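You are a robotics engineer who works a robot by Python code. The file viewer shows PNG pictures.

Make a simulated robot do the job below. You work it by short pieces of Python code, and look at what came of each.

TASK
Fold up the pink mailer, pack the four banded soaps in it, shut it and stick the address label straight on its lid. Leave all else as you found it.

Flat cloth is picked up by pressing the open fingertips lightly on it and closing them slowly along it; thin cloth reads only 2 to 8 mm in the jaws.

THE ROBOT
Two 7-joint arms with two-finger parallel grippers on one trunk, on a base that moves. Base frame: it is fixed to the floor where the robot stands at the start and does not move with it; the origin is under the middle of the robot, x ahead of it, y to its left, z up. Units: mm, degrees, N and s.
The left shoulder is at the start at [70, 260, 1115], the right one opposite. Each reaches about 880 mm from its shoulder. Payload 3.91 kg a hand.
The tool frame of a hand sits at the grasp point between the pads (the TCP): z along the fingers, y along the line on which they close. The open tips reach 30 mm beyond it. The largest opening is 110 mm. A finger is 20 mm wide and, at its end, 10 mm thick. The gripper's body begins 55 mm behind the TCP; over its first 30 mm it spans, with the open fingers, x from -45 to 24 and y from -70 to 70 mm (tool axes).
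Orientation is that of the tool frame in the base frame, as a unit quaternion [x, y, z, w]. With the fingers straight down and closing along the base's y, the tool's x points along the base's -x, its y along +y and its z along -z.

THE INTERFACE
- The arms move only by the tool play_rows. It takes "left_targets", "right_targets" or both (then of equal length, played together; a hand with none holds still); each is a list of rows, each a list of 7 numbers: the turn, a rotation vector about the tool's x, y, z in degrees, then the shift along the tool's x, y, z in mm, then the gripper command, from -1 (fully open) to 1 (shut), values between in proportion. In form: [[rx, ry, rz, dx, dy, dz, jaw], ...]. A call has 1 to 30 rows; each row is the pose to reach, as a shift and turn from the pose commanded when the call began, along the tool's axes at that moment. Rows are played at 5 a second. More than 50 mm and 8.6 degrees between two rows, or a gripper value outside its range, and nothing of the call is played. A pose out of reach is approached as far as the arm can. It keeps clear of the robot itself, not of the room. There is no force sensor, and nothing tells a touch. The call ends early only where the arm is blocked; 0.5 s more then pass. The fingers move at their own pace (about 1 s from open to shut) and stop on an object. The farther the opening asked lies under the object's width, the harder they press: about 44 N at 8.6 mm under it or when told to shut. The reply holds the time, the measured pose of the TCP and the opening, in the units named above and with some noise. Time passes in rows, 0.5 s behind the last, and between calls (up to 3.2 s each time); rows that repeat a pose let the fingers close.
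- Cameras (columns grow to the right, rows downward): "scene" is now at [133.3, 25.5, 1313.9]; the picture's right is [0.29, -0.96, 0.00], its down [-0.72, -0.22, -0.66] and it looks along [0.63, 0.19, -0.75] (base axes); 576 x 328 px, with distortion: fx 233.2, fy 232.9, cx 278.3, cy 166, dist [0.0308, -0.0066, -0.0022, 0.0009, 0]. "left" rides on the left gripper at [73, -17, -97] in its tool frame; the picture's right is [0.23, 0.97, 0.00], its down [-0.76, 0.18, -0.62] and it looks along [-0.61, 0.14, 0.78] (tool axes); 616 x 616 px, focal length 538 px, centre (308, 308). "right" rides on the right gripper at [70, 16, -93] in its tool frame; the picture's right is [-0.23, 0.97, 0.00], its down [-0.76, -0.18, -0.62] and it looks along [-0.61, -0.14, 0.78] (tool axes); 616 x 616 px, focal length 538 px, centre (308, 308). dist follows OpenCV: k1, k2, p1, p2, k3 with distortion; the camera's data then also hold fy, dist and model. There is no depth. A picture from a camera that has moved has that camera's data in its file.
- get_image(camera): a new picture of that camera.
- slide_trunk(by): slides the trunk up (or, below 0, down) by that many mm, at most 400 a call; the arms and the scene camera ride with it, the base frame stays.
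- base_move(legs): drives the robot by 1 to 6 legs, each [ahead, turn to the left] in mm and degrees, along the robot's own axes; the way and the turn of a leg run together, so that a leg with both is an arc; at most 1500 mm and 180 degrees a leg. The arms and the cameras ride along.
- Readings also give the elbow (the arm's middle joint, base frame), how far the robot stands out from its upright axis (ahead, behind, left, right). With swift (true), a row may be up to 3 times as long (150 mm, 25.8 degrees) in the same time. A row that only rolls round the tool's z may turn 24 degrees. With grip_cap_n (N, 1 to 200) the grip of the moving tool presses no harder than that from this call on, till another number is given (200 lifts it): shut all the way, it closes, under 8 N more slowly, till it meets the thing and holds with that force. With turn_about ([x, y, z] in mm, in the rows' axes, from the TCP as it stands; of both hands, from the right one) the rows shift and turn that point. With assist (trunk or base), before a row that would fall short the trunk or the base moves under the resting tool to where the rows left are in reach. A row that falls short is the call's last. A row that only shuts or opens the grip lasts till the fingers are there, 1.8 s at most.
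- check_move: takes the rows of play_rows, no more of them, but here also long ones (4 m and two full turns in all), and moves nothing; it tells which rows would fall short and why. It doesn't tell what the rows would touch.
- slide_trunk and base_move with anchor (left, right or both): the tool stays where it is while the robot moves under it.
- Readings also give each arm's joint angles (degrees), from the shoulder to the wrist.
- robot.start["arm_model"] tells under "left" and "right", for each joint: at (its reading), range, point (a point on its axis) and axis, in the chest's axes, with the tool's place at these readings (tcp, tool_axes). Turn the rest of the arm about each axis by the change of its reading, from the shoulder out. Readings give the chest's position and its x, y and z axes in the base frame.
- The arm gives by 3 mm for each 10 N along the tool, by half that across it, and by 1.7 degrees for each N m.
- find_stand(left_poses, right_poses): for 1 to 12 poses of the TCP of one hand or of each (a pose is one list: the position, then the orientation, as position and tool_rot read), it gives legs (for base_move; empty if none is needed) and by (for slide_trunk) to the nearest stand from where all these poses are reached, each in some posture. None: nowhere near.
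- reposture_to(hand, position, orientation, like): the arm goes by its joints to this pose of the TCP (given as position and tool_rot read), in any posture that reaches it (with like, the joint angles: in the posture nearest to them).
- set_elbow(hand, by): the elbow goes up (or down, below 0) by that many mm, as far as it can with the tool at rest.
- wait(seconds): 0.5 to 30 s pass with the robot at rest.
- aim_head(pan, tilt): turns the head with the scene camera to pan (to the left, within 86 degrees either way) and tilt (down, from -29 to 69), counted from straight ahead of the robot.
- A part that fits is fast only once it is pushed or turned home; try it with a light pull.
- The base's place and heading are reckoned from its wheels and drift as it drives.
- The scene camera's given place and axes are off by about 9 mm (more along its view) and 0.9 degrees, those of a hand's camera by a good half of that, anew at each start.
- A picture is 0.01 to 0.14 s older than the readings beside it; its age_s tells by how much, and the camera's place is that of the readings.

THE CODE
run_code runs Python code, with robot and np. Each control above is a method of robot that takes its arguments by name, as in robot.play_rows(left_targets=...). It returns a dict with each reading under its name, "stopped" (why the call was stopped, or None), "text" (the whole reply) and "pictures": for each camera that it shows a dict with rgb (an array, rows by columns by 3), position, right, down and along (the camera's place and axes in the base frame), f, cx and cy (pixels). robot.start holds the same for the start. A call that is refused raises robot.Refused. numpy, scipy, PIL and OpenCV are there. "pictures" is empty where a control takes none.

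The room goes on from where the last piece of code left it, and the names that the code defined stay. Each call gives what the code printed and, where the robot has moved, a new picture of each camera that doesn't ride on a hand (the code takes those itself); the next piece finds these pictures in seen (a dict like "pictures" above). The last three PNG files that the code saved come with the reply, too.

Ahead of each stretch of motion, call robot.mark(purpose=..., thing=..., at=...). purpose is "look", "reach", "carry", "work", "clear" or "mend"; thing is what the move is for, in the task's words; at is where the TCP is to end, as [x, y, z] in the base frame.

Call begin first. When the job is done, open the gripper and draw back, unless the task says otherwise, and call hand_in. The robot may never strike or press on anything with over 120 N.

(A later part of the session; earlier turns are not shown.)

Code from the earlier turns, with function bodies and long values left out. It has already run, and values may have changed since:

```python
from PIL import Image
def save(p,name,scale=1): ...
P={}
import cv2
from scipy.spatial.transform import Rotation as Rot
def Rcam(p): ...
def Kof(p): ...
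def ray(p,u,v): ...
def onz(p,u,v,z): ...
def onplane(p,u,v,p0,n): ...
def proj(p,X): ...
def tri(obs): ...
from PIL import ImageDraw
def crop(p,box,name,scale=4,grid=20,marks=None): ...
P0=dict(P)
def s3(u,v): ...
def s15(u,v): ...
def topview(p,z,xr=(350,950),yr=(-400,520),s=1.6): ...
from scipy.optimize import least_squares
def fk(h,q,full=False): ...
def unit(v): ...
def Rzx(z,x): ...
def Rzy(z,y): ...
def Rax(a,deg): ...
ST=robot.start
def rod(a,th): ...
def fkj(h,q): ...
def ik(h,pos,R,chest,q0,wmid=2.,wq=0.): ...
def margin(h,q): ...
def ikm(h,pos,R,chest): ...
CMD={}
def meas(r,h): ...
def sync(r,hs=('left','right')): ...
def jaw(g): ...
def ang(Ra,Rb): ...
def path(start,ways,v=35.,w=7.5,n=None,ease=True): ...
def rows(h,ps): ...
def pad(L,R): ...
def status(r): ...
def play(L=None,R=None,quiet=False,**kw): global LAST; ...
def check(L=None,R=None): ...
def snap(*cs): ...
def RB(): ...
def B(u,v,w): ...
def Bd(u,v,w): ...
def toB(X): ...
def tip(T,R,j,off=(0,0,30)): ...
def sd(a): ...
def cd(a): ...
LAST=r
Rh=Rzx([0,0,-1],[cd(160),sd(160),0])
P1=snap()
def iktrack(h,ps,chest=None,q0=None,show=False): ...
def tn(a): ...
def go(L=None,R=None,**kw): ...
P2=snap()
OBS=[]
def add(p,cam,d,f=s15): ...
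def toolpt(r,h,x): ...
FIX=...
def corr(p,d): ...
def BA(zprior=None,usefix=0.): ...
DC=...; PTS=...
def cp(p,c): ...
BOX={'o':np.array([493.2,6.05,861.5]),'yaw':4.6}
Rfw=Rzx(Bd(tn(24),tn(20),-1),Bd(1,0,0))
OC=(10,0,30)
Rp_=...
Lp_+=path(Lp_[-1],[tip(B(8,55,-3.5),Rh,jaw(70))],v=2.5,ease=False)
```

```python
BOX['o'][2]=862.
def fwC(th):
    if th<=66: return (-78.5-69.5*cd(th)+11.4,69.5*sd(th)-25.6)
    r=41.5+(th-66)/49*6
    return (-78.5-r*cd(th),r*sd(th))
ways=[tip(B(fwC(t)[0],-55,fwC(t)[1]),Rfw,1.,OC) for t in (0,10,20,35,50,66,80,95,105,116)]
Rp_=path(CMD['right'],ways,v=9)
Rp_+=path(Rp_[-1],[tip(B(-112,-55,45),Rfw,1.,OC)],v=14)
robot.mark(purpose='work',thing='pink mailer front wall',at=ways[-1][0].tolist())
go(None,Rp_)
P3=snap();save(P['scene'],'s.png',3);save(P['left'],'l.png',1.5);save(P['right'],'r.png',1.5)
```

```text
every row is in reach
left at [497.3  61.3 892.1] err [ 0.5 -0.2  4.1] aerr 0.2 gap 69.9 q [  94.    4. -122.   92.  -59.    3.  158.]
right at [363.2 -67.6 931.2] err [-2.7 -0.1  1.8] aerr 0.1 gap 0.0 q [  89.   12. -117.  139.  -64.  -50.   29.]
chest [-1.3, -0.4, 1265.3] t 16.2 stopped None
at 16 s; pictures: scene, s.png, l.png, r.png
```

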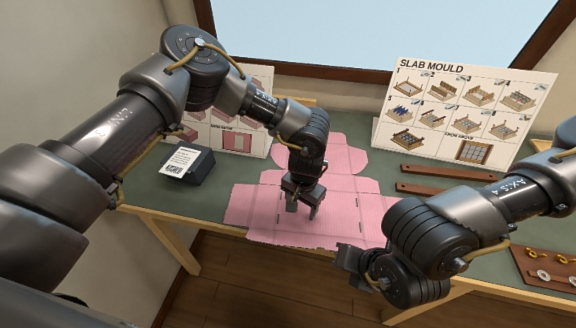

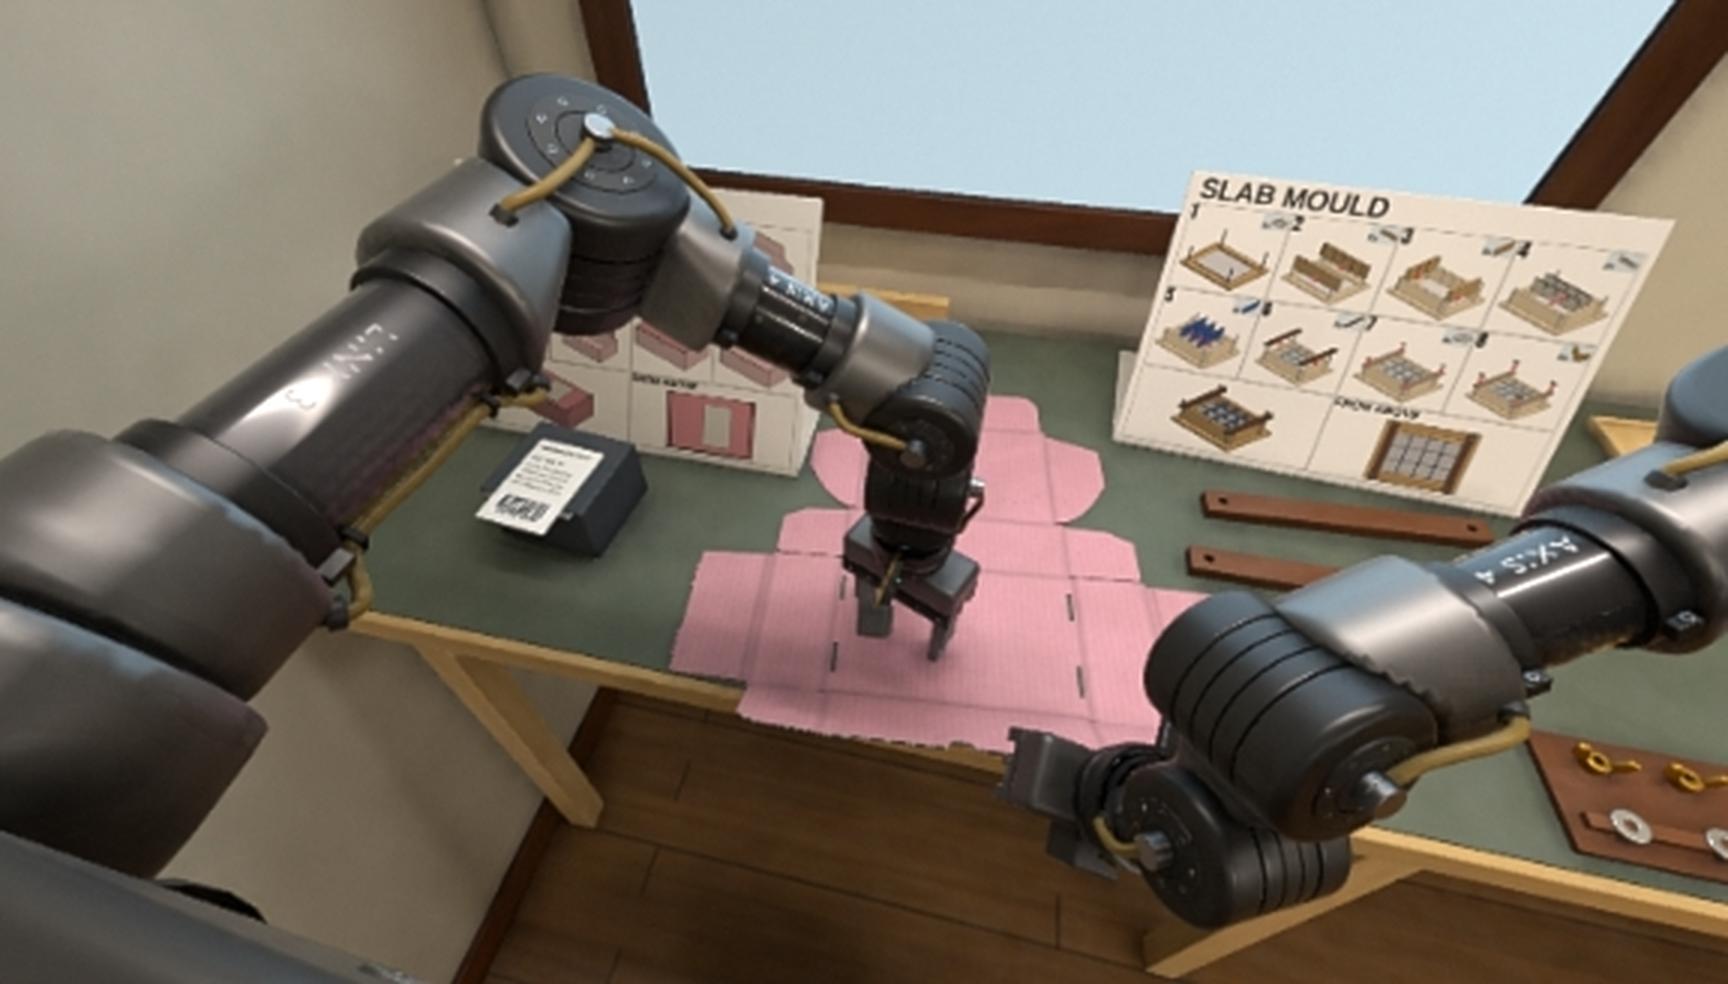

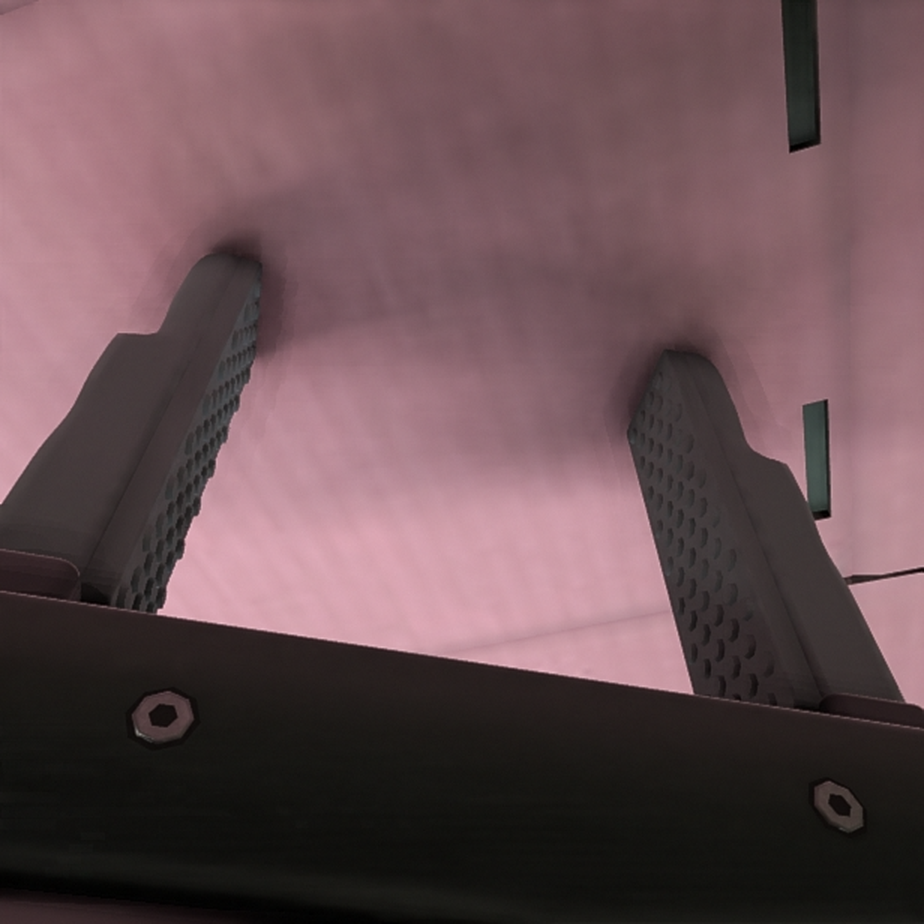

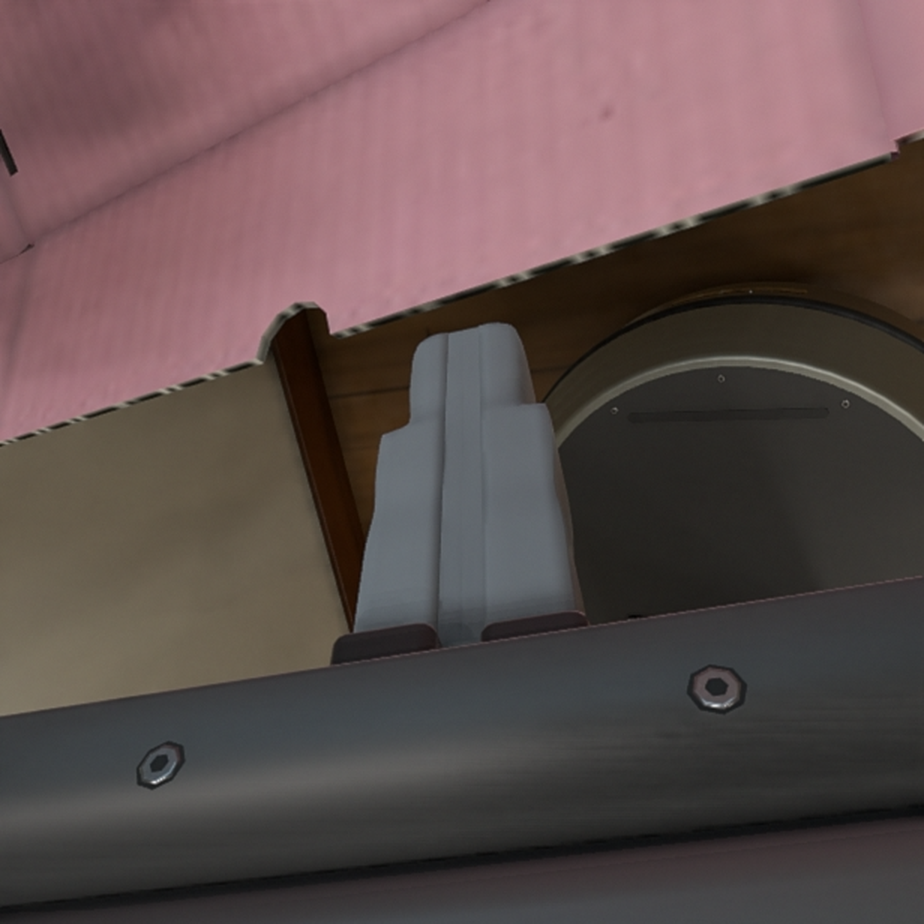

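```python
# blank model: panels in flat (u,v) coordinates, hinges as (parent, point, axis)
def mir(pl): return [(u,-v) for u,v in pl]
PAN={'base':[(-78.6,119.2),(78.6,119.2),(78.6,-119.2),(-78.6,-119.2)],
'front':[(-78.6,118.4),(-148,118.4),(-148,-118.4),(-78.6,-118.4)],'back':[(78.6,118.4),(148,118.4),(148,-118.4),(78.6,-118.4)],
'eFL':[(-80,118),(-80,187),(-83,190.5),(-130,190.7),(-143,165),(-145.5,118)],'eBL':[(80,118),(80,187),(83,190.5),(130,190.5),(142.5,165),(145.5,118)],
'oL':[(-78,119.2),(-78,190),(78,190),(78,119.2)],'tL':[(-75,190),(-75,198),(75,198),(75,190)],'iL':[(-75,198),(-70.7,268.3),(70.7,268.3),(75,198)],
'lid':[(148,112),(301,112),(301,-112),(148,-112)],'dL':[(151,112),(158,137),(180,158),(211.5,172),(268,172),(295,112)],'tuck':[(301,108),(350,108),(364,95),(364,-95),(350,-108),(301,-108)]}
for a,b in (('eFL','eFR'),('eBL','eBR'),('oL','oR'),('tL','tR'),('iL','iR'),('dL','dR')):PAN[b]=mir(PAN[a])
HIN={'front':('base',(-78.6,0),(0,1)),'back':('base',(78.6,0),(0,-1)),'lid':('back',(148,0),(0,-1)),'tuck':('lid',(301,0),(0,-1))}
for s,k in((1,'L'),(-1,'R')):
    HIN['eF'+k]=('front',(0,118*s),(s,0));HIN['eB'+k]=('back',(0,118*s),(s,0));HIN['o'+k]=('base',(0,119.2*s),(s,0));HIN['t'+k]=('o'+k,(0,190*s),(s,0));HIN['i'+k]=('t'+k,(0,198*s),(s,0));HIN['d'+k]=('lid',(0,112*s),(s,0))
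ANG={k:0. for k in HIN}
def loc(pan,uv,A=None,w=0.):
    A=ANG if A is None else A
    X=np.array([[*a,w] for a in np.atleast_2d(uv)],float)
    while pan!='base':
        par,p,a=HIN[pan];p=np.array([*p,0.]);X=(X-p)@Rax([*a,0],A[pan]).T+p;pan=par
    return X
def wpt(pan,uv,A=None,bx=None):
    bx=bx or BOX;return loc(pan,uv,A)@Rax([0,0,1],bx['yaw']).T+bx['o']
def overlay(c,name,scale=1.5,box=None,p=None,only=None):
    p=cp(p or P[c],c);H,W=p['rgb'].shape[:2];box=box or(0,0,W,H)
    im=Image.fromarray(p['rgb']).crop(box).resize((int((box[2]-box[0])*scale),int((box[3]-box[1])*scale)),Image.BICUBIC);d=ImageDraw.Draw(im,'RGBA')
    polys=[(k,v) for k,v in PAN.items() if only is None or k in only]+[('base',[(su*25.5,sv*113),(su*55.5,sv*113),(su*55.5,sv*117),(su*25.5,sv*117)]) for su in(1,-1) for sv in(1,-1)]
    for k,pl in polys:
        X=wpt(k,pl+[pl[0]]);X=np.vstack([np.linspace(X[i],X[i+1],8) for i in range(len(X)-1)])
        ok=((X-p['position'])@p['along'])>15;uv=(proj(p,X)-box[:2]+.5)*scale
        for i in range(len(X)-1):
            if ok[i] and ok[i+1] and np.abs(uv[i:i+2]).max()<8000:d.line([tuple(uv[i]),tuple(uv[i+1])],fill=(0,255,255,150))
    im.save(name)
def fit(obs,free=(),pose=True,apply=True):
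    """obs: (cam,picture,panel,(u,v),(px,py) raw)"""
    def un(x):
        bx={'o':np.array([x[0],x[1],BOX['o'][2]]),'yaw':x[2]} if pose else BOX;A=dict(ANG);A.update(zip(free,x[3:]));return bx,A
    x0=np.r_[BOX['o'][:2],BOX['yaw'],[ANG[k] for k in free]]
    def f(x):
        bx,A=un(x);return np.r_[np.ravel([proj(cp(p,c),wpt(k,uv,A,bx))[0]-px for c,p,k,uv,px in obs]),(x-x0)*1e-3]
    s=least_squares(f,x0,loss='soft_l1');bx,A=un(s.x)
    print('pose',bx['o'],round(bx['yaw'],2),{k:round(float(A[k]),1) for k in free},'res',np.linalg.norm(s.fun[:2*len(obs)].reshape(-1,2),axis=1))
    if apply:BOX.update(bx);ANG.update(A)
def O(c,k,uv,px,sc=None):
    sc=sc or(3 if c=='scene' else 1.5);return(c,P[c],k,uv,((px[0]+.5)/sc-.5,(px[1]+.5)/sc-.5))
ANG['front']=45
fit([O('scene','base',(-40.7,-115),(1081,682)),O('scene','base',(40.2,-115),(1070,606)),O('scene','base',(-40.7,115),(835,657)),O('scene','iL',(70.7,268.3),(703,551)),O('scene','iL',(-70.7,268.3),(670,668)),O('scene','dR',(268,-172),(1099,450)),
O('left','base',(40.2,115),(817,459)),O('left','base',(-25.5,115),(805,147)),O('right','front',(-148,-118.4),(897,153)),O('right','front',(-137.6,-1),(303,309)),O('right','base',(-78.6,119.2),(33,246)),O('scene','eFL',(-130,190.7),(737,712))],free=('front',))
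overlay('scene','a.png',6,(200,100,460,290));overlay('right','b.png')
```

```text
pose [513.3   9.5 862. ] 10.58 {'front': 36.7} res [0.2 0.8 0.5 1.  0.2 1.1 5.9 2.2 5.4 2.8 1.9 0.5]
at 16 s; pictures: a.png, b.png
```

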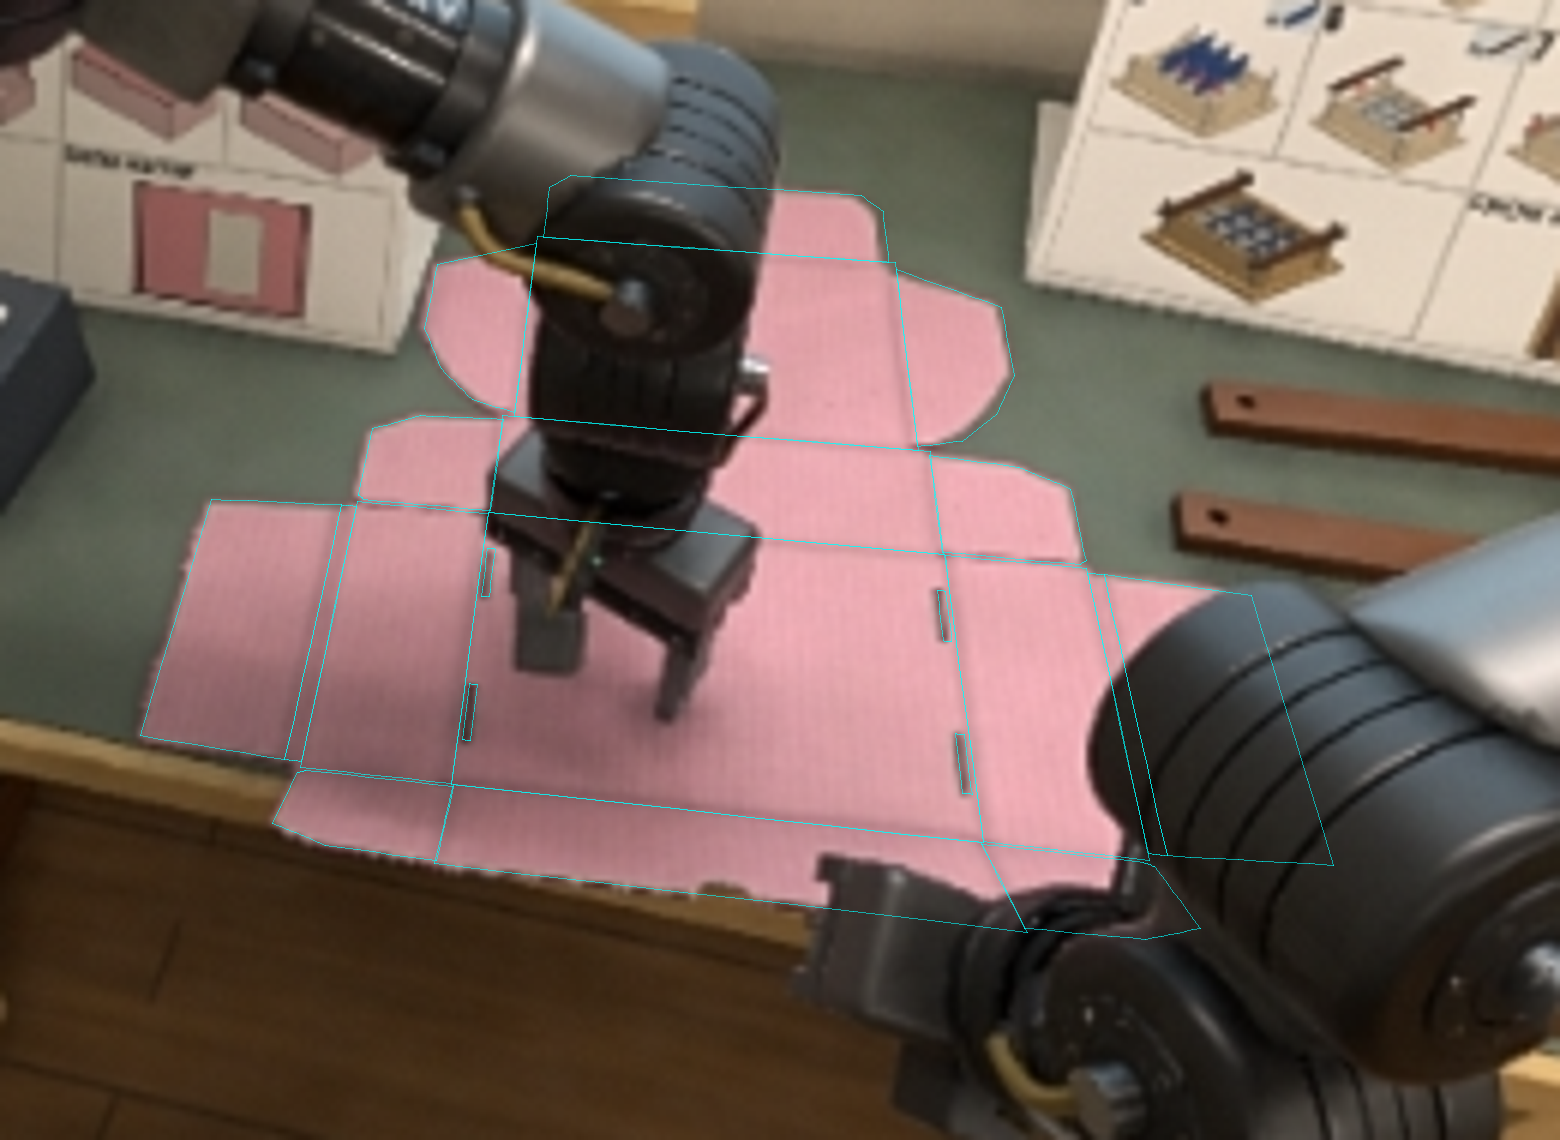

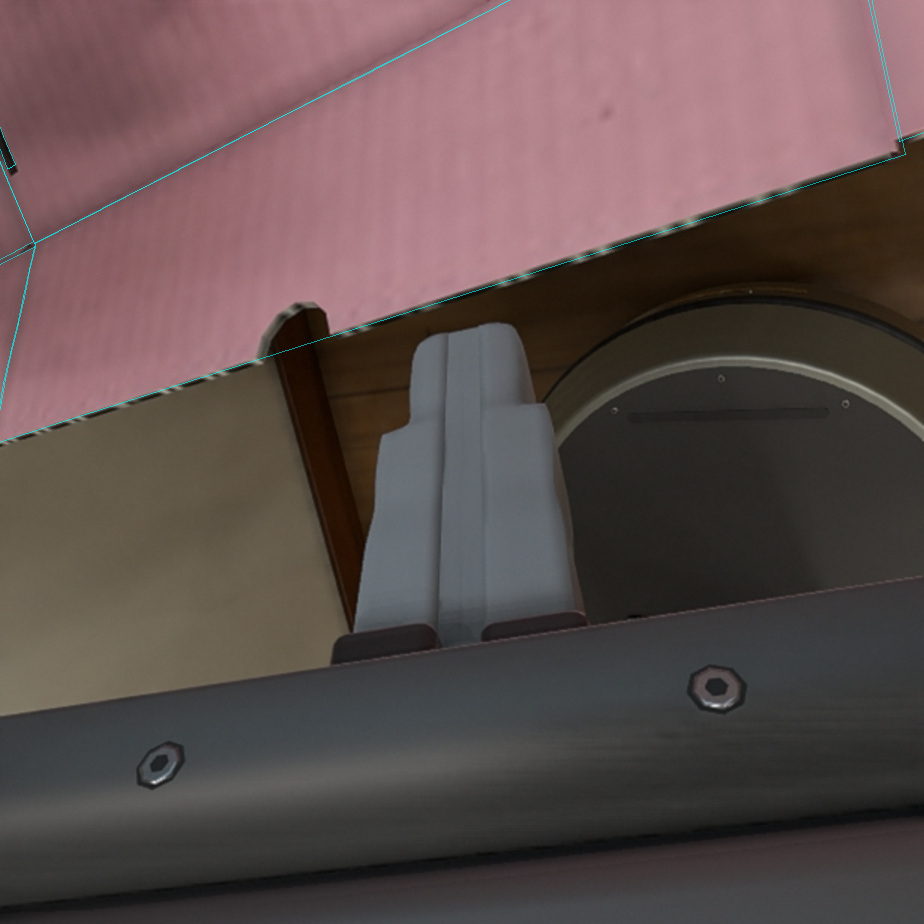

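```python
from scipy.spatial import cKDTree
def boxpts(lo,hi,st=5.):
    g=[np.linspace(a,b,max(2,int(np.ceil((b-a)/st))+1)) for a,b in zip(lo,hi)]
    X=np.stack(np.meshgrid(*g,indexing='ij'),-1).reshape(-1,3)
    return X[(np.isclose(X,lo)|np.isclose(X,hi)).any(1)]
def cylpts(r,z0,z1,st=8):
    return np.array([(r*cd(a),r*sd(a),z) for a in range(0,360,12) for z in np.arange(z0,z1+1,st)])
def handparts(h,j):
    g=(1-j)*55/2;D={}
    for s,n in((1,'f+'),(-1,'f-')):
        D[n]=np.vstack([boxpts((-10,g,5),(10,g+10,30),2.5),boxpts((-10,g,-55),(10,g+15,5),4)])*[1,s,1]
    D['body']=np.vstack([boxpts((-45,-70,-85),(24,70,-55),6),boxpts((-45,-65,-135),(35,65,-85),8)])
    c=np.array([73,-17,-97.]) if h=='left' else np.array([80,18,-106.]);s=1 if h=='left' else -1
    Rc=np.array([[.23*s,.97,0],[-.76,.18*s,-.62],[-.61,.14*s,.78]]).T
    D['cam']=boxpts((-22,-22,-30),(22,22,3),6)@Rc.T+c
    D['wrist']=cylpts(48,-250,-135)
    return D
def handpts(h,pose,parts=None):
    D=handparts(h,pose[2]);return {k:v@pose[1].T+pose[0] for k,v in D.items() if parts is None or k in parts}
def hclear(pl,pr):
    A=handpts('left',pl);Bp=handpts('right',pr);best=(1e9,)
    for a,va in A.items():
        t=cKDTree(va)
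        for b,vb in Bp.items():
            d=t.query(vb)[0].min()
            if d<best[0]:best=(round(float(d),1),a,b)
    return best
from matplotlib.path import Path as MPath
```

```text
Traceback (most recent call last):
  File "code16", line 29, in <module>
    from matplotlib.path import Path as MPath
ModuleNotFoundError: No module named 'matplotlib'
at 16 s; pictures: none, as the robot has not moved
```

```python
def panpts(k,st=4.):
    pl=np.array(PAN[k],np.float32);lo=pl.min(0);hi=pl.max(0)
    G=[(a,b) for a in np.arange(lo[0],hi[0],st) for b in np.arange(lo[1],hi[1],st) if cv2.pointPolygonTest(pl,(float(a),float(b)),False)>0]
    E=np.vstack([np.linspace(pl[i],pl[(i+1)%len(pl)],int(np.linalg.norm(pl[i]-pl[(i+1)%len(pl)])/2)+2) for i in range(len(pl))])
    return np.vstack([G,E])
PP={k:panpts(k) for k in PAN}
def pclear(h,pose,A=None,lim=12,skip=('base',)):
    A2=dict(ANG);A2.update(A or {});H=handpts(h,pose);out={}
    for a,va in H.items():
        t=cKDTree(va)
        for k in PAN:
            if k in skip:continue
            d=t.query(wpt(k,PP[k],A2),distance_upper_bound=lim)[0].min()
            if d<lim:out[a+'/'+k]=round(float(d),1)
        z=va[:,2].min()-BOX['o'][2]
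        if z<lim and a[0]!='f':out[a+'/table']=round(float(z),1)
    return out
Rh2=Rzx([0,0,-1],[cd(170),sd(170),0])
hold1=tip(B(30,42,-10),Rh2,-1.)
Rfw=Rzx(Bd(tn(24),tn(20),-1),Bd(1,0,0))
def fwP(th,r=56,v=-28,R=None): return tip(B(-78.6-r*cd(th),v,r*sd(th)),Rfw if R is None else R,1.,OC)
print(ik('left',hold1[0],hold1[1],LAST['chest position'],np.array(LAST['left_joint angles'])))
h1=tip(B(30,42,0),Rh2,-1.)
for th in (60,90,120,140,150):
    print(th,hclear(h1,fwP(th)),pclear('left',h1,{'front':th}),pclear('right',fwP(th),{'front':th}))
print(toB(CMD['right'][0]+CMD['right'][1]@OC))
```

```text
(array([  87.2,    3.8, -111.6,   78.5,  -68.1,    1.5,  155.5]), 0.0, 0.0)
60 (52.7, 'cam', 'body') {} {'f+/front': 0.2, 'f-/front': 0.9}
90 (37.0, 'cam', 'body') {} {'f+/front': 0.6, 'f-/front': 0.9}
120 (23.9, 'cam', 'body') {} {'f+/front': 1.1, 'f-/front': 1.1}
140 (21.7, 'cam', 'body') {} {'f+/front': 0.5, 'f-/front': 1.3}
150 (21.0, 'cam', 'body') {} {'f+/front': 0.6, 'f-/front': 1.3}
[-137.5  -42.8   45. ]
at 16 s; pictures: none, as the robot has not moved
```

```python
pL=toB(CMD['left'][0]+CMD['left'][1]@[0,0,30])
Lp_=path(CMD['left'],[tip(B(pL[0],pL[1],8),Rh,jaw(70)),tip(B(22,45,9),Rh2,-1.),tip(B(30,42,4),Rh2,-1.)],v=10,w=4)
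Lp_+=path(Lp_[-1],[hold1],v=5,ease=False)
Rp_=path(CMD['right'],[tip(B(-146,-36,36),Rfw,1.,OC),tip(B(-142,-30,20),Rfw,1.,OC),fwP(17)],n=len(Lp_))
robot.mark(purpose='mend',thing='pink mailer base, firmer hold',at=hold1[0].tolist())
go(Lp_,Rp_)
Rp_=path(CMD['right'],[fwP(t) for t in (35,55,75,95,110,125,140)],v=11)
robot.mark(purpose='work',thing='pink mailer front wall',at=Rp_[-1][0].tolist())
go(None,Rp_)
P4=snap();ANG['front']=138
overlay('scene','a.png',6,(200,100,460,290));overlay('right','b.png');overlay('left','c.png')
```

```text
every row is in reach
left at [536.5  55.1 892. ] err [ 1.5 -1.2 10. ] aerr 0.4 gap 109.3 q [  91.    2. -118.   80.  -63.    6.  159.]
right at [368.6 -54.5 901.1] err [-0.9 -0.4  0.3] aerr 0.3 gap 0.0 q [  81.   17. -114.  132.  -57.  -50.    6.]
chest [-3.7, 0.5, 1267.5] t 19.3 stopped None
every row is in reach
left at [536.5  55.1 892. ] err [ 1.5 -1.2 10. ] aerr 0.4 gap 109.4 q [  92.    3. -118.   81.  -63.    6.  159.]
right at [462.4 -37.6 924.9] err [-2.  -1.2  4.5] aerr 0.1 gap 0.0 q [  85.   20. -108.  118.  -51.  -34.   -9.]
chest [-2.7, -0.4, 1262.9] t 22.4 stopped None
at 23 s; pictures: scene, a.png, b.png, c.png
```

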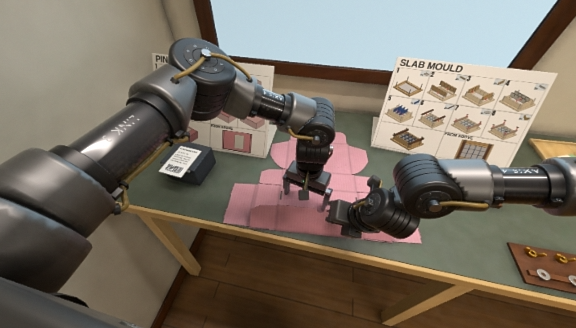

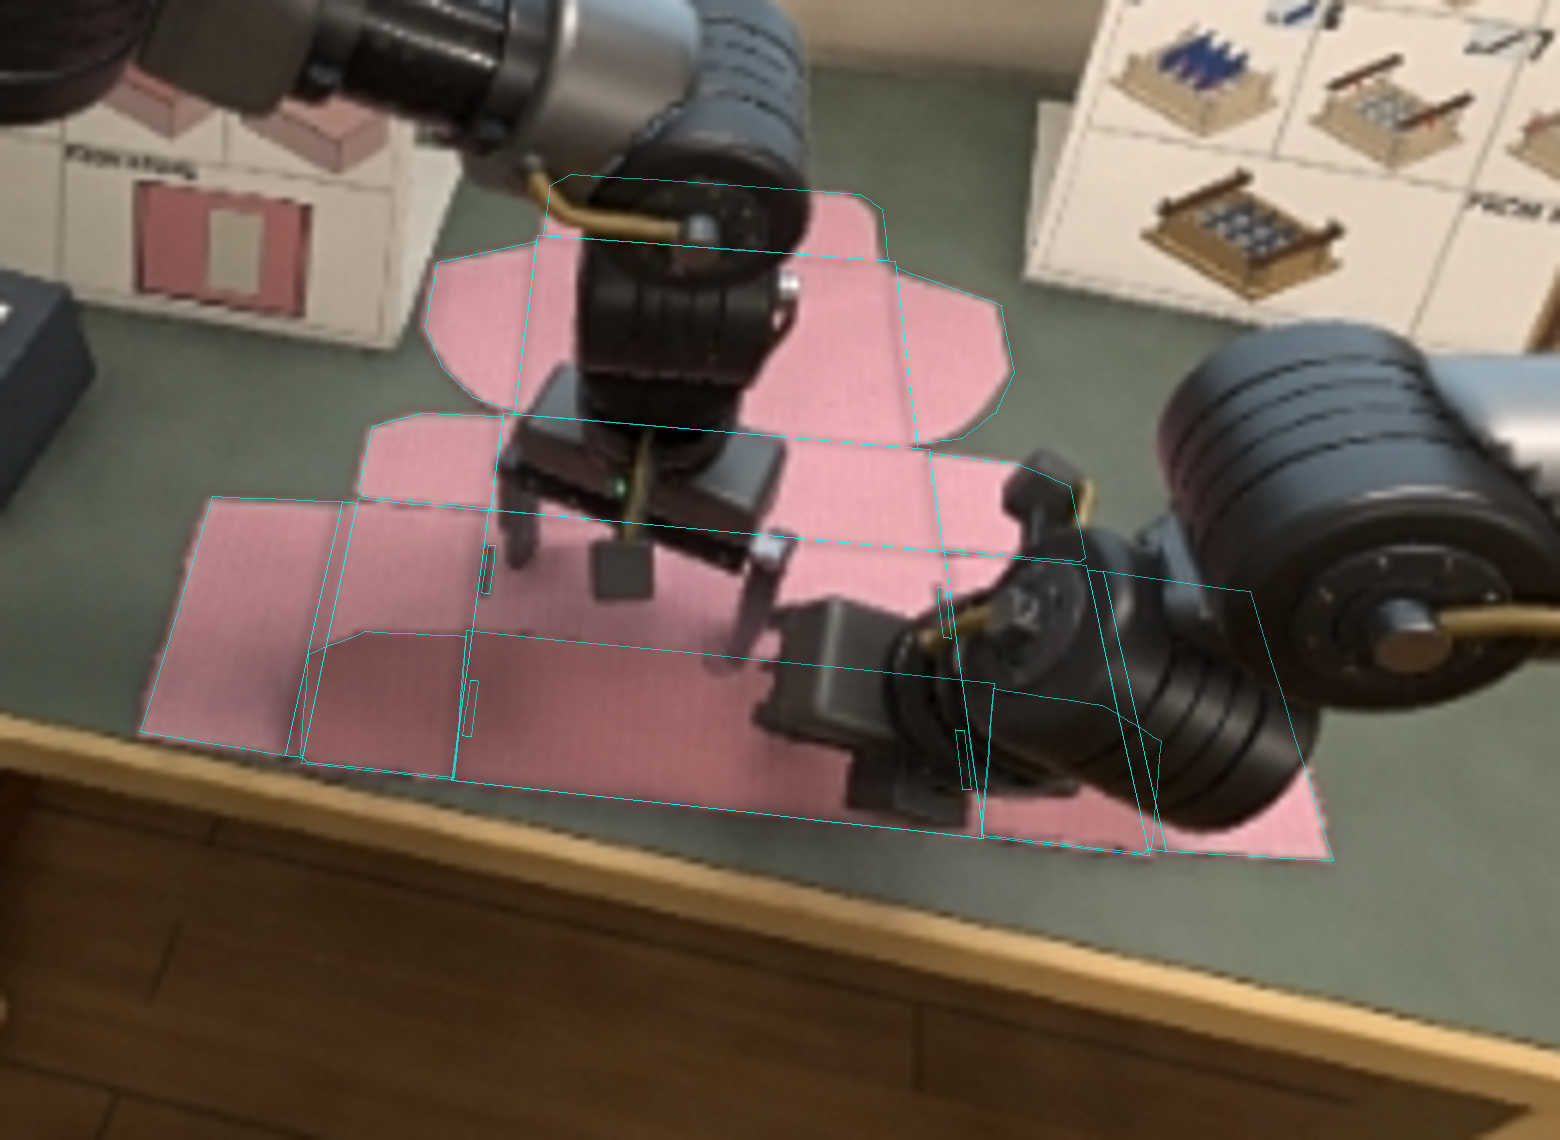

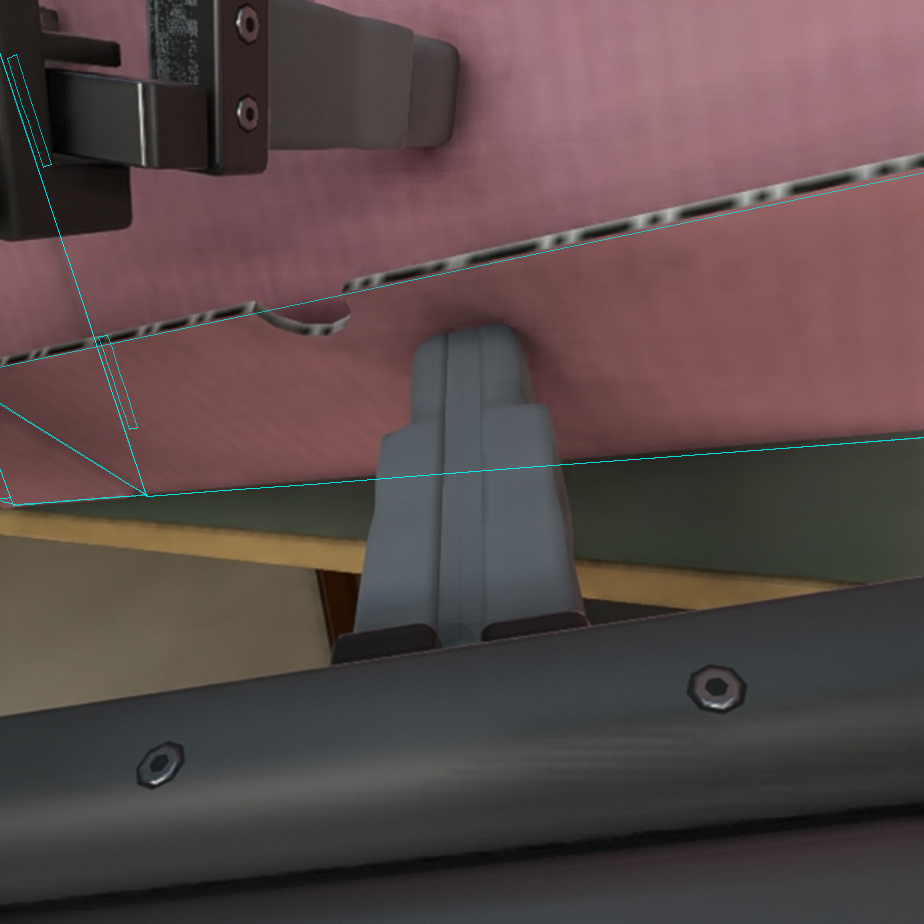

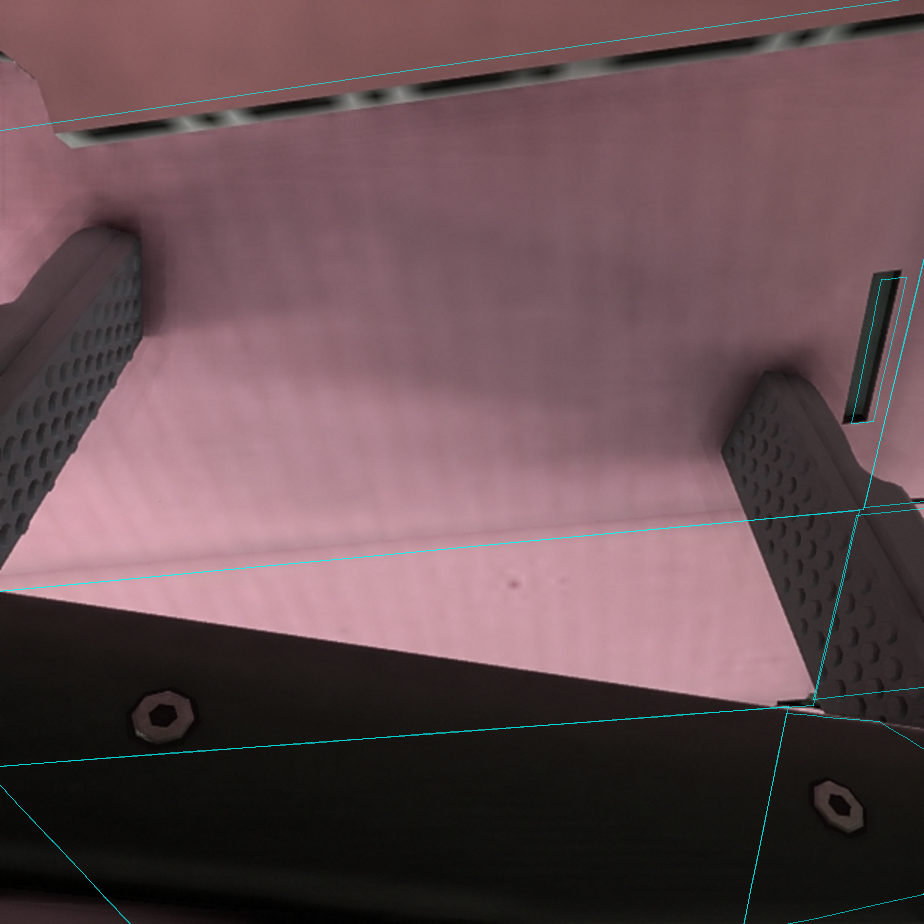

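```python
Rp_=path(CMD['right'],[fwP(120,v=-28),fwP(95,v=-32),fwP(72,r=60,v=-55),tip(B(-118,-85,58),Rfw,1.,OC)],v=13)
robot.mark(purpose='clear',thing='pink mailer front wall',at=Rp_[-1][0].tolist())
go(None,Rp_)
P5=snap();ANG['front']=90
overlay('scene','a.png',6,(200,100,460,290));overlay('right','b.png');overlay('left','c.png')
```

```text
every row is in reach
left at [536.5  55.1 892. ] err [ 1.5 -1.2 10. ] aerr 0.3 gap 109.4 q [  92.    2. -118.   80.  -63.    6.  159.]
right at [ 393.9 -107.6  943.1] err [-0.  -0.1  0.7] aerr 0.2 gap 0.0 q [  87.   30. -110.  137.  -55.  -41.   -1.]
chest [-1.9, 0.3, 1266.0] t 25.3 stopped None
at 25 s; pictures: scene, a.png, b.png, c.png
```

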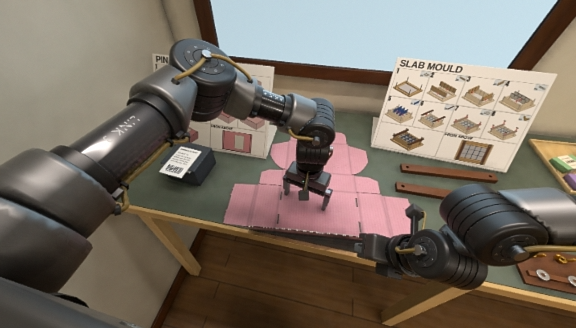

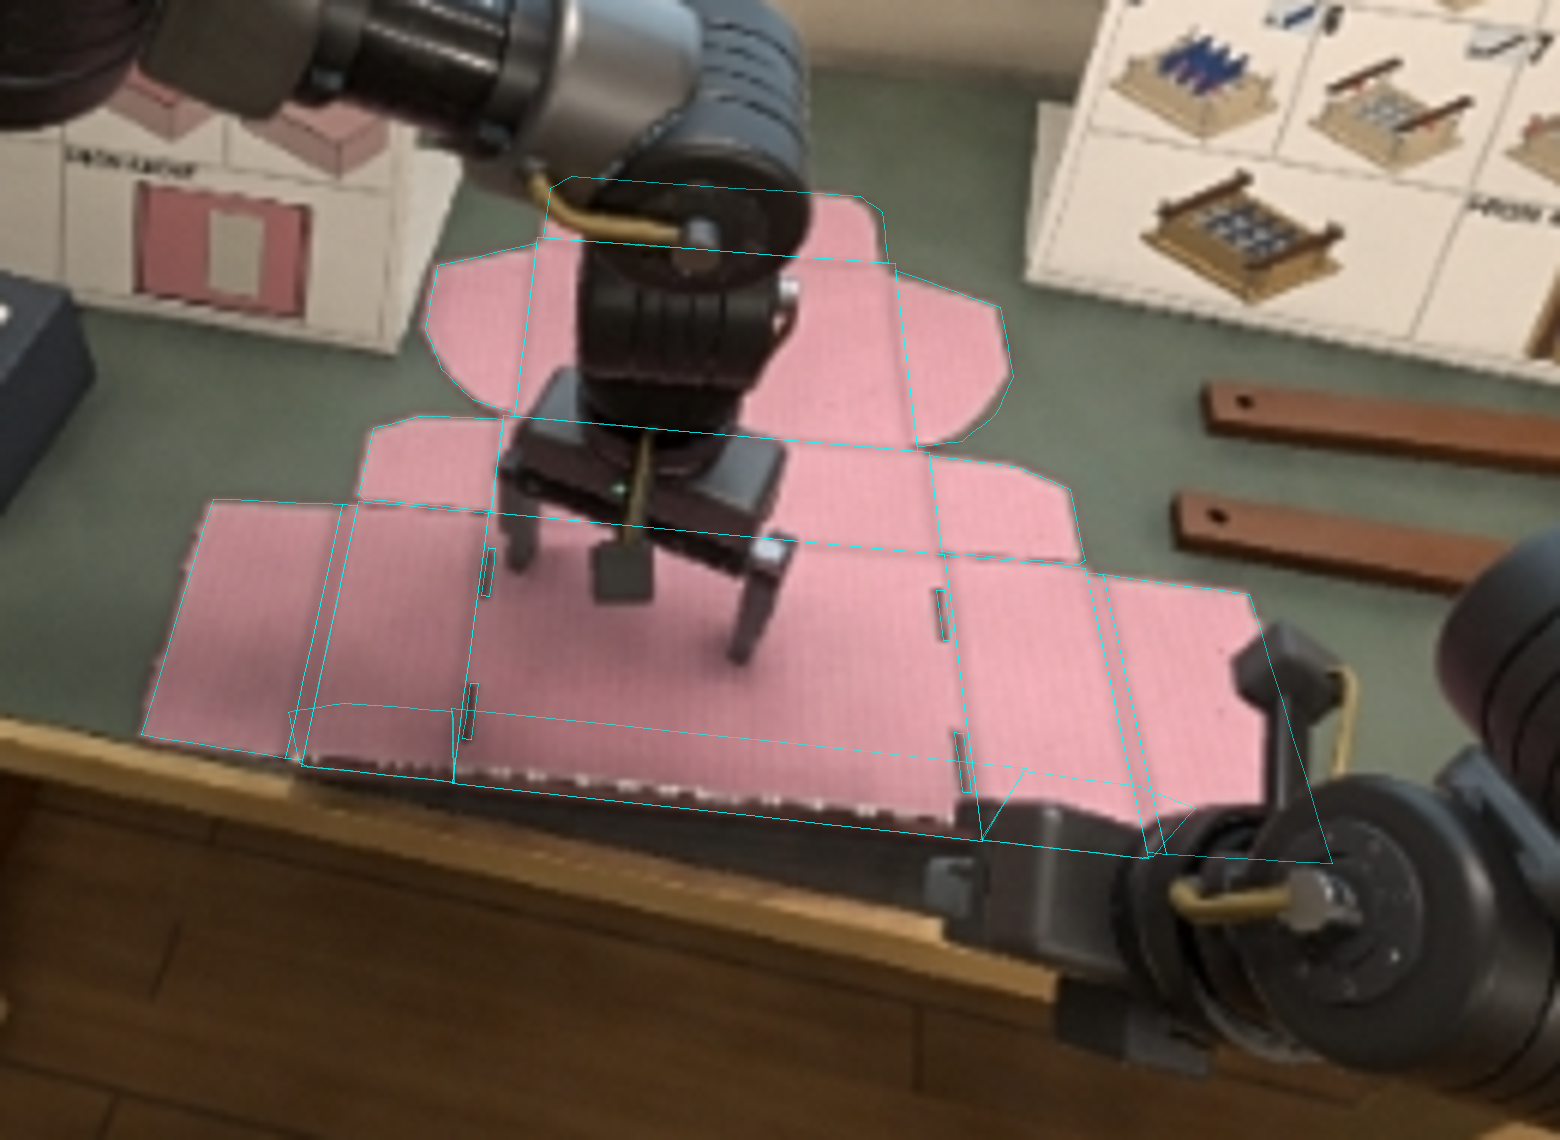

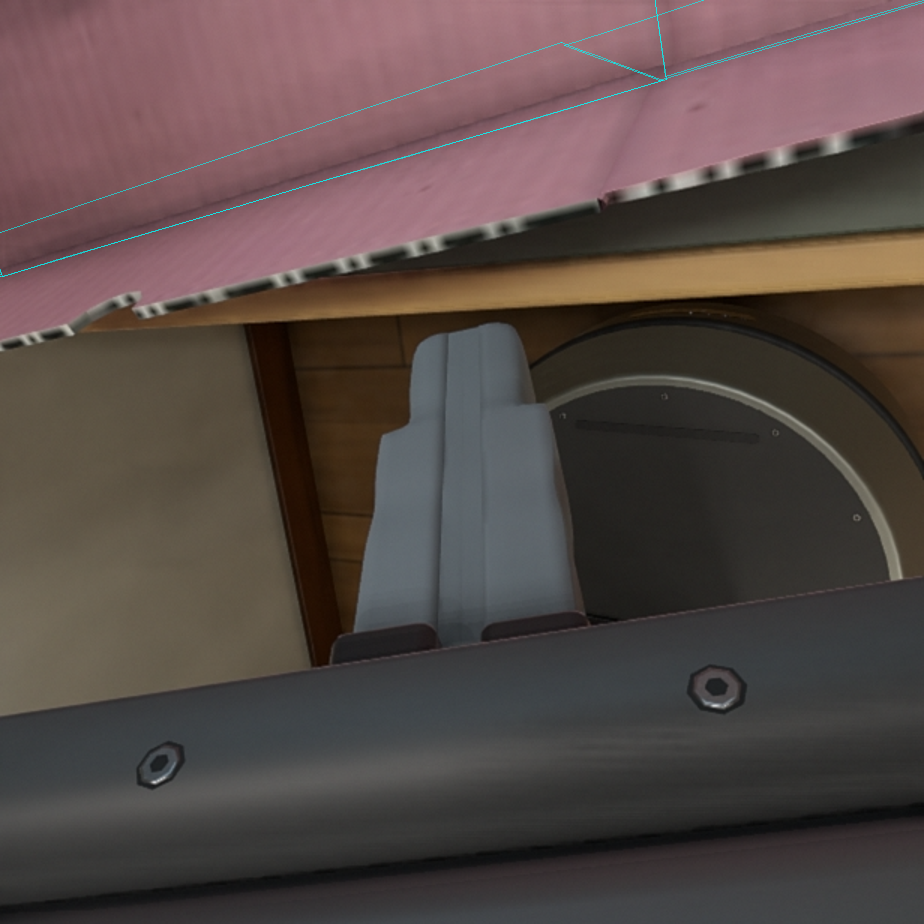

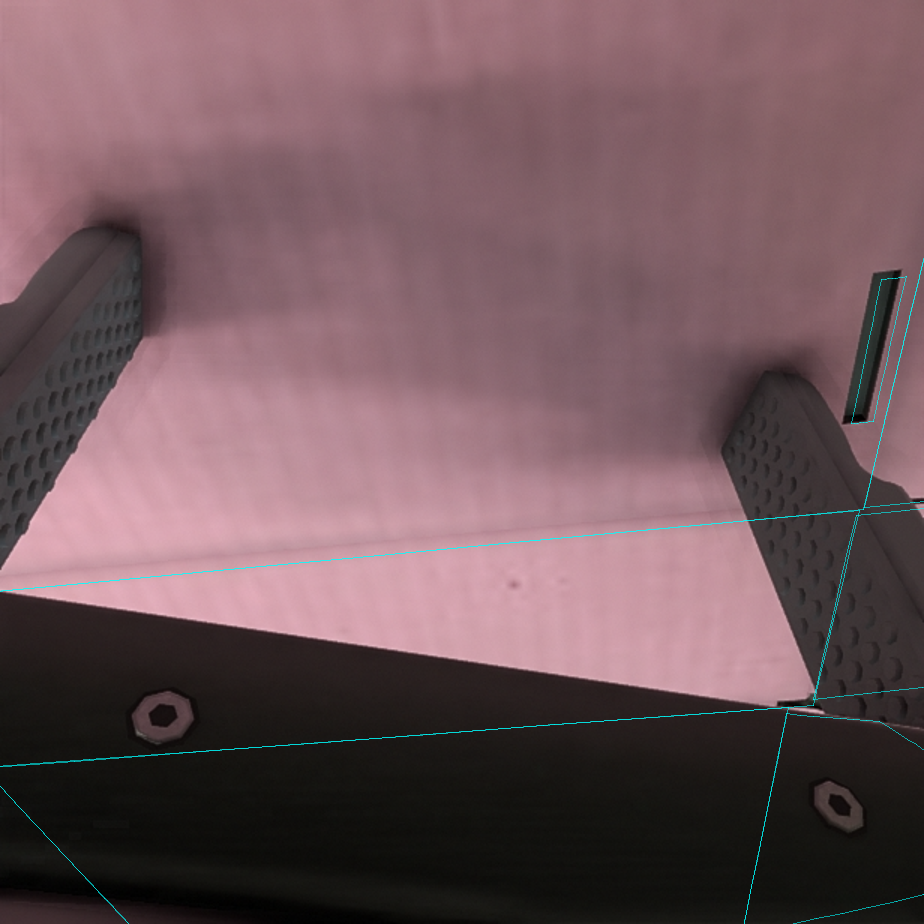

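```python
fit([O('right','front',(-148,-118.4),(598,202)),O('right','front',(-148,-11.5),(135,308)),O('right','front',(-148,11.5),(68,329)),O('right','front',(-120.5,-74.9),(426,188))],free=('front',),pose=False)
print(LAST['text'])
```

```text
pose [513.3   9.5 862. ] 10.58 {'front': 70.3} res [1.4 2.6 2.2 6.9]
time: 25.3
left_position: [536.5, 55.1, 892.0]
left_tool_rot: [0.089, 0.996, 0.0, 0.002]
left_finger_gap: 109.4
left_joint angles: [91.6, 2.5, -117.8, 80.5, -62.7, 5.9, 159.0]
left_elbow: [447.8, 249.5, 1262.7]
right_position: [393.9, -107.6, 943.1]
right_tool_rot: [0.964, 0.053, 0.178, -0.187]
right_finger_gap: 0.0
right_joint angles: [86.9, 29.6, -110.4, 137.2, -55.1, -41.4, -1.4]
right_elbow: [410.0, -422.7, 1236.3]
right joints allow a turn about the tool's z of: [170.0, -170.0]
trunk travel left (down, up): [-775.0, 165.0]
robot x, y, heading: [-2.8, -2.6, 0.0]
stands out: [583.0, 284.0, 330.0, 495.0]
chest position: [-1.9, 0.3, 1266.0]
chest axes: [[1.0, 0.0, 0.0021], [0.0, 1.0, 0.0001], [-0.0021, -0.0001, 1.0]]
head pan, tilt: [17.0, 48.5]
at 25 s; pictures: none, as the robot has not moved
```

```python
TIPC=np.array([(a,b,0) for a in(-9.5,9.5) for b in(-9.5,9.5)])
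def touch(X,n,R,j=1.,gap=0.):
    """closed tip centred over surface point X (outward normal n), its nearest corner on the surface"""
    n=unit(n);d=-(TIPC@R.T@n).min();return tip(np.array(X)+n*(d+gap),R,j)
def fwT(th,r,v,R):
    n=Bd(-sd(th),0,-cd(th));return touch(B(-78.6-r*cd(th),v,r*sd(th))+2*n,n,R)
def Rt(f,s): return Rzx(Bd(tn(f),tn(s),-1),Bd(1,0,0))
ways=[fwT(60,50,-62,Rt(24,20)),fwT(85,52,-50,Rt(24,20)),fwT(110,54,-45,Rt(22,20)),fwT(135,55,-45,Rt(18,18)),fwT(158,55,-45,Rt(12,14)),fwT(177,55,-45,Rt(6,10))]
h1=(LAST['left_position'],Rh2,-1.)
for wv,th in zip(ways,(70,85,110,135,158,174)): print(th,toB(wv[0]+wv[1]@[0,0,30]),hclear(h1,wv),pclear('right',wv,{'front':th}),pclear('left',h1,{'front':th}))
Rp_=path(CMD['right'],ways,v=13)
check(None,Rp_);print(len(Rp_))
```

```text
70 [-114.8  -62.    36.8] (74.2, 'cam', 'body') {'f+/front': 11.7, 'f-/front': 10.4} {}
85 [-94.4 -50.   50.8] (56.7, 'cam', 'body') {'f+/front': 2.1, 'f-/front': 1.8} {}
110 [-69.9 -45.   54.3] (43.7, 'cam', 'body') {'f+/front': 2.0, 'f-/front': 2.9} {}
135 [-45.8 -45.   45. ] (23.7, 'body', 'body') {'f+/front': 1.9, 'f-/front': 4.2} {}
158 [-29.8 -45.   26.1] (1.8, 'body', 'body') {'f+/front': 2.4, 'f-/front': 4.2} {'f-/front': 11.5}
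174 [-23.9 -45.    7. ] (1.4, 'body', 'body') {'f+/front': 0.6, 'f-/front': 1.7} {'f-/front': 8.6}
every row is in reach
15
at 25 s; pictures: scene
```

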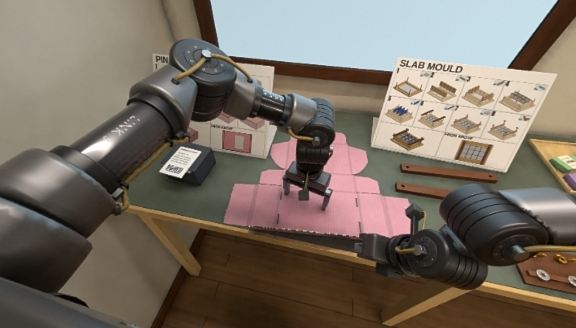

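```python
ways=[fwT(62,50,-80,Rt(24,20)),fwT(85,52,-76,Rt(24,20)),fwT(110,54,-74,Rt(23,20)),fwT(135,56,-74,Rt(21,20)),fwT(158,59,-74,Rt(19,19)),fwT(177,62,-74,Rt(17,18))]
ok=True
for wv,th in zip(ways,(70,85,110,135,158,174)):
    hc=hclear(h1,wv);print(th,toB(wv[0]+wv[1]@[0,0,30]),hc,pclear('right',wv,{'front':th}));ok&=hc[0]>18
if ok:
    Rp_=path(CMD['right'],ways,v=13)
    robot.mark(purpose='work',thing='pink mailer front wall',at=Rp_[-1][0].tolist())
    go(None,Rp_)
    P6=snap();ANG['front']=172
    overlay('scene','a.png',6,(200,100,460,290));overlay('right','b.png');overlay('left','c.png')
```

```text
70 [-113.4  -80.    38.1] (88.7, 'cam', 'body') {'f+/front': 10.0, 'f-/front': 8.9}
85 [-94.4 -76.   50.8] (79.7, 'cam', 'body') {'f+/front': 2.0, 'f-/front': 1.6}
110 [-69.8 -74.   54.3] (62.5, 'body', 'body') {'f+/front': 2.0, 'f-/front': 3.0}
135 [-45.  -74.   45.6] (40.5, 'body', 'body') {'f+/front': 2.7, 'f-/front': 4.2}
158 [-26.  -74.   27.4] (28.8, 'body', 'body') {'f+/front': 2.5, 'f-/front': 4.9}
174 [-17.  -74.   10.2] (17.7, 'body', 'body') {'f+/front': 0.8, 'f-/front': 2.6}
at 25 s; pictures: none, as the robot has not moved
```

```python
Rp_=path(CMD['right'],ways,v=13)
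robot.mark(purpose='work',thing='pink mailer front wall',at=Rp_[-1][0].tolist())
go(None,Rp_)
P6=snap();ANG['front']=172
overlay('scene','a.png',6,(200,100,460,290));overlay('right','b.png');overlay('left','c.png')
```

```text
every row is in reach
left at [536.6  55.5 892. ] err [ 1.6 -0.8 10. ] aerr 0.7 gap 109.9 q [  92.    3. -118.   80.  -63.    6.  159.]
right at [497.4 -78.8 909.1] err [-6.1 -2.2  9.5] aerr 0.4 gap 0.0 q [  84.   25. -107.  109.  -50.  -20.  -22.]
chest [-5.1, -1.9, 1265.4] t 28.5 stopped None
at 29 s; pictures: scene, a.png, b.png, c.png
```

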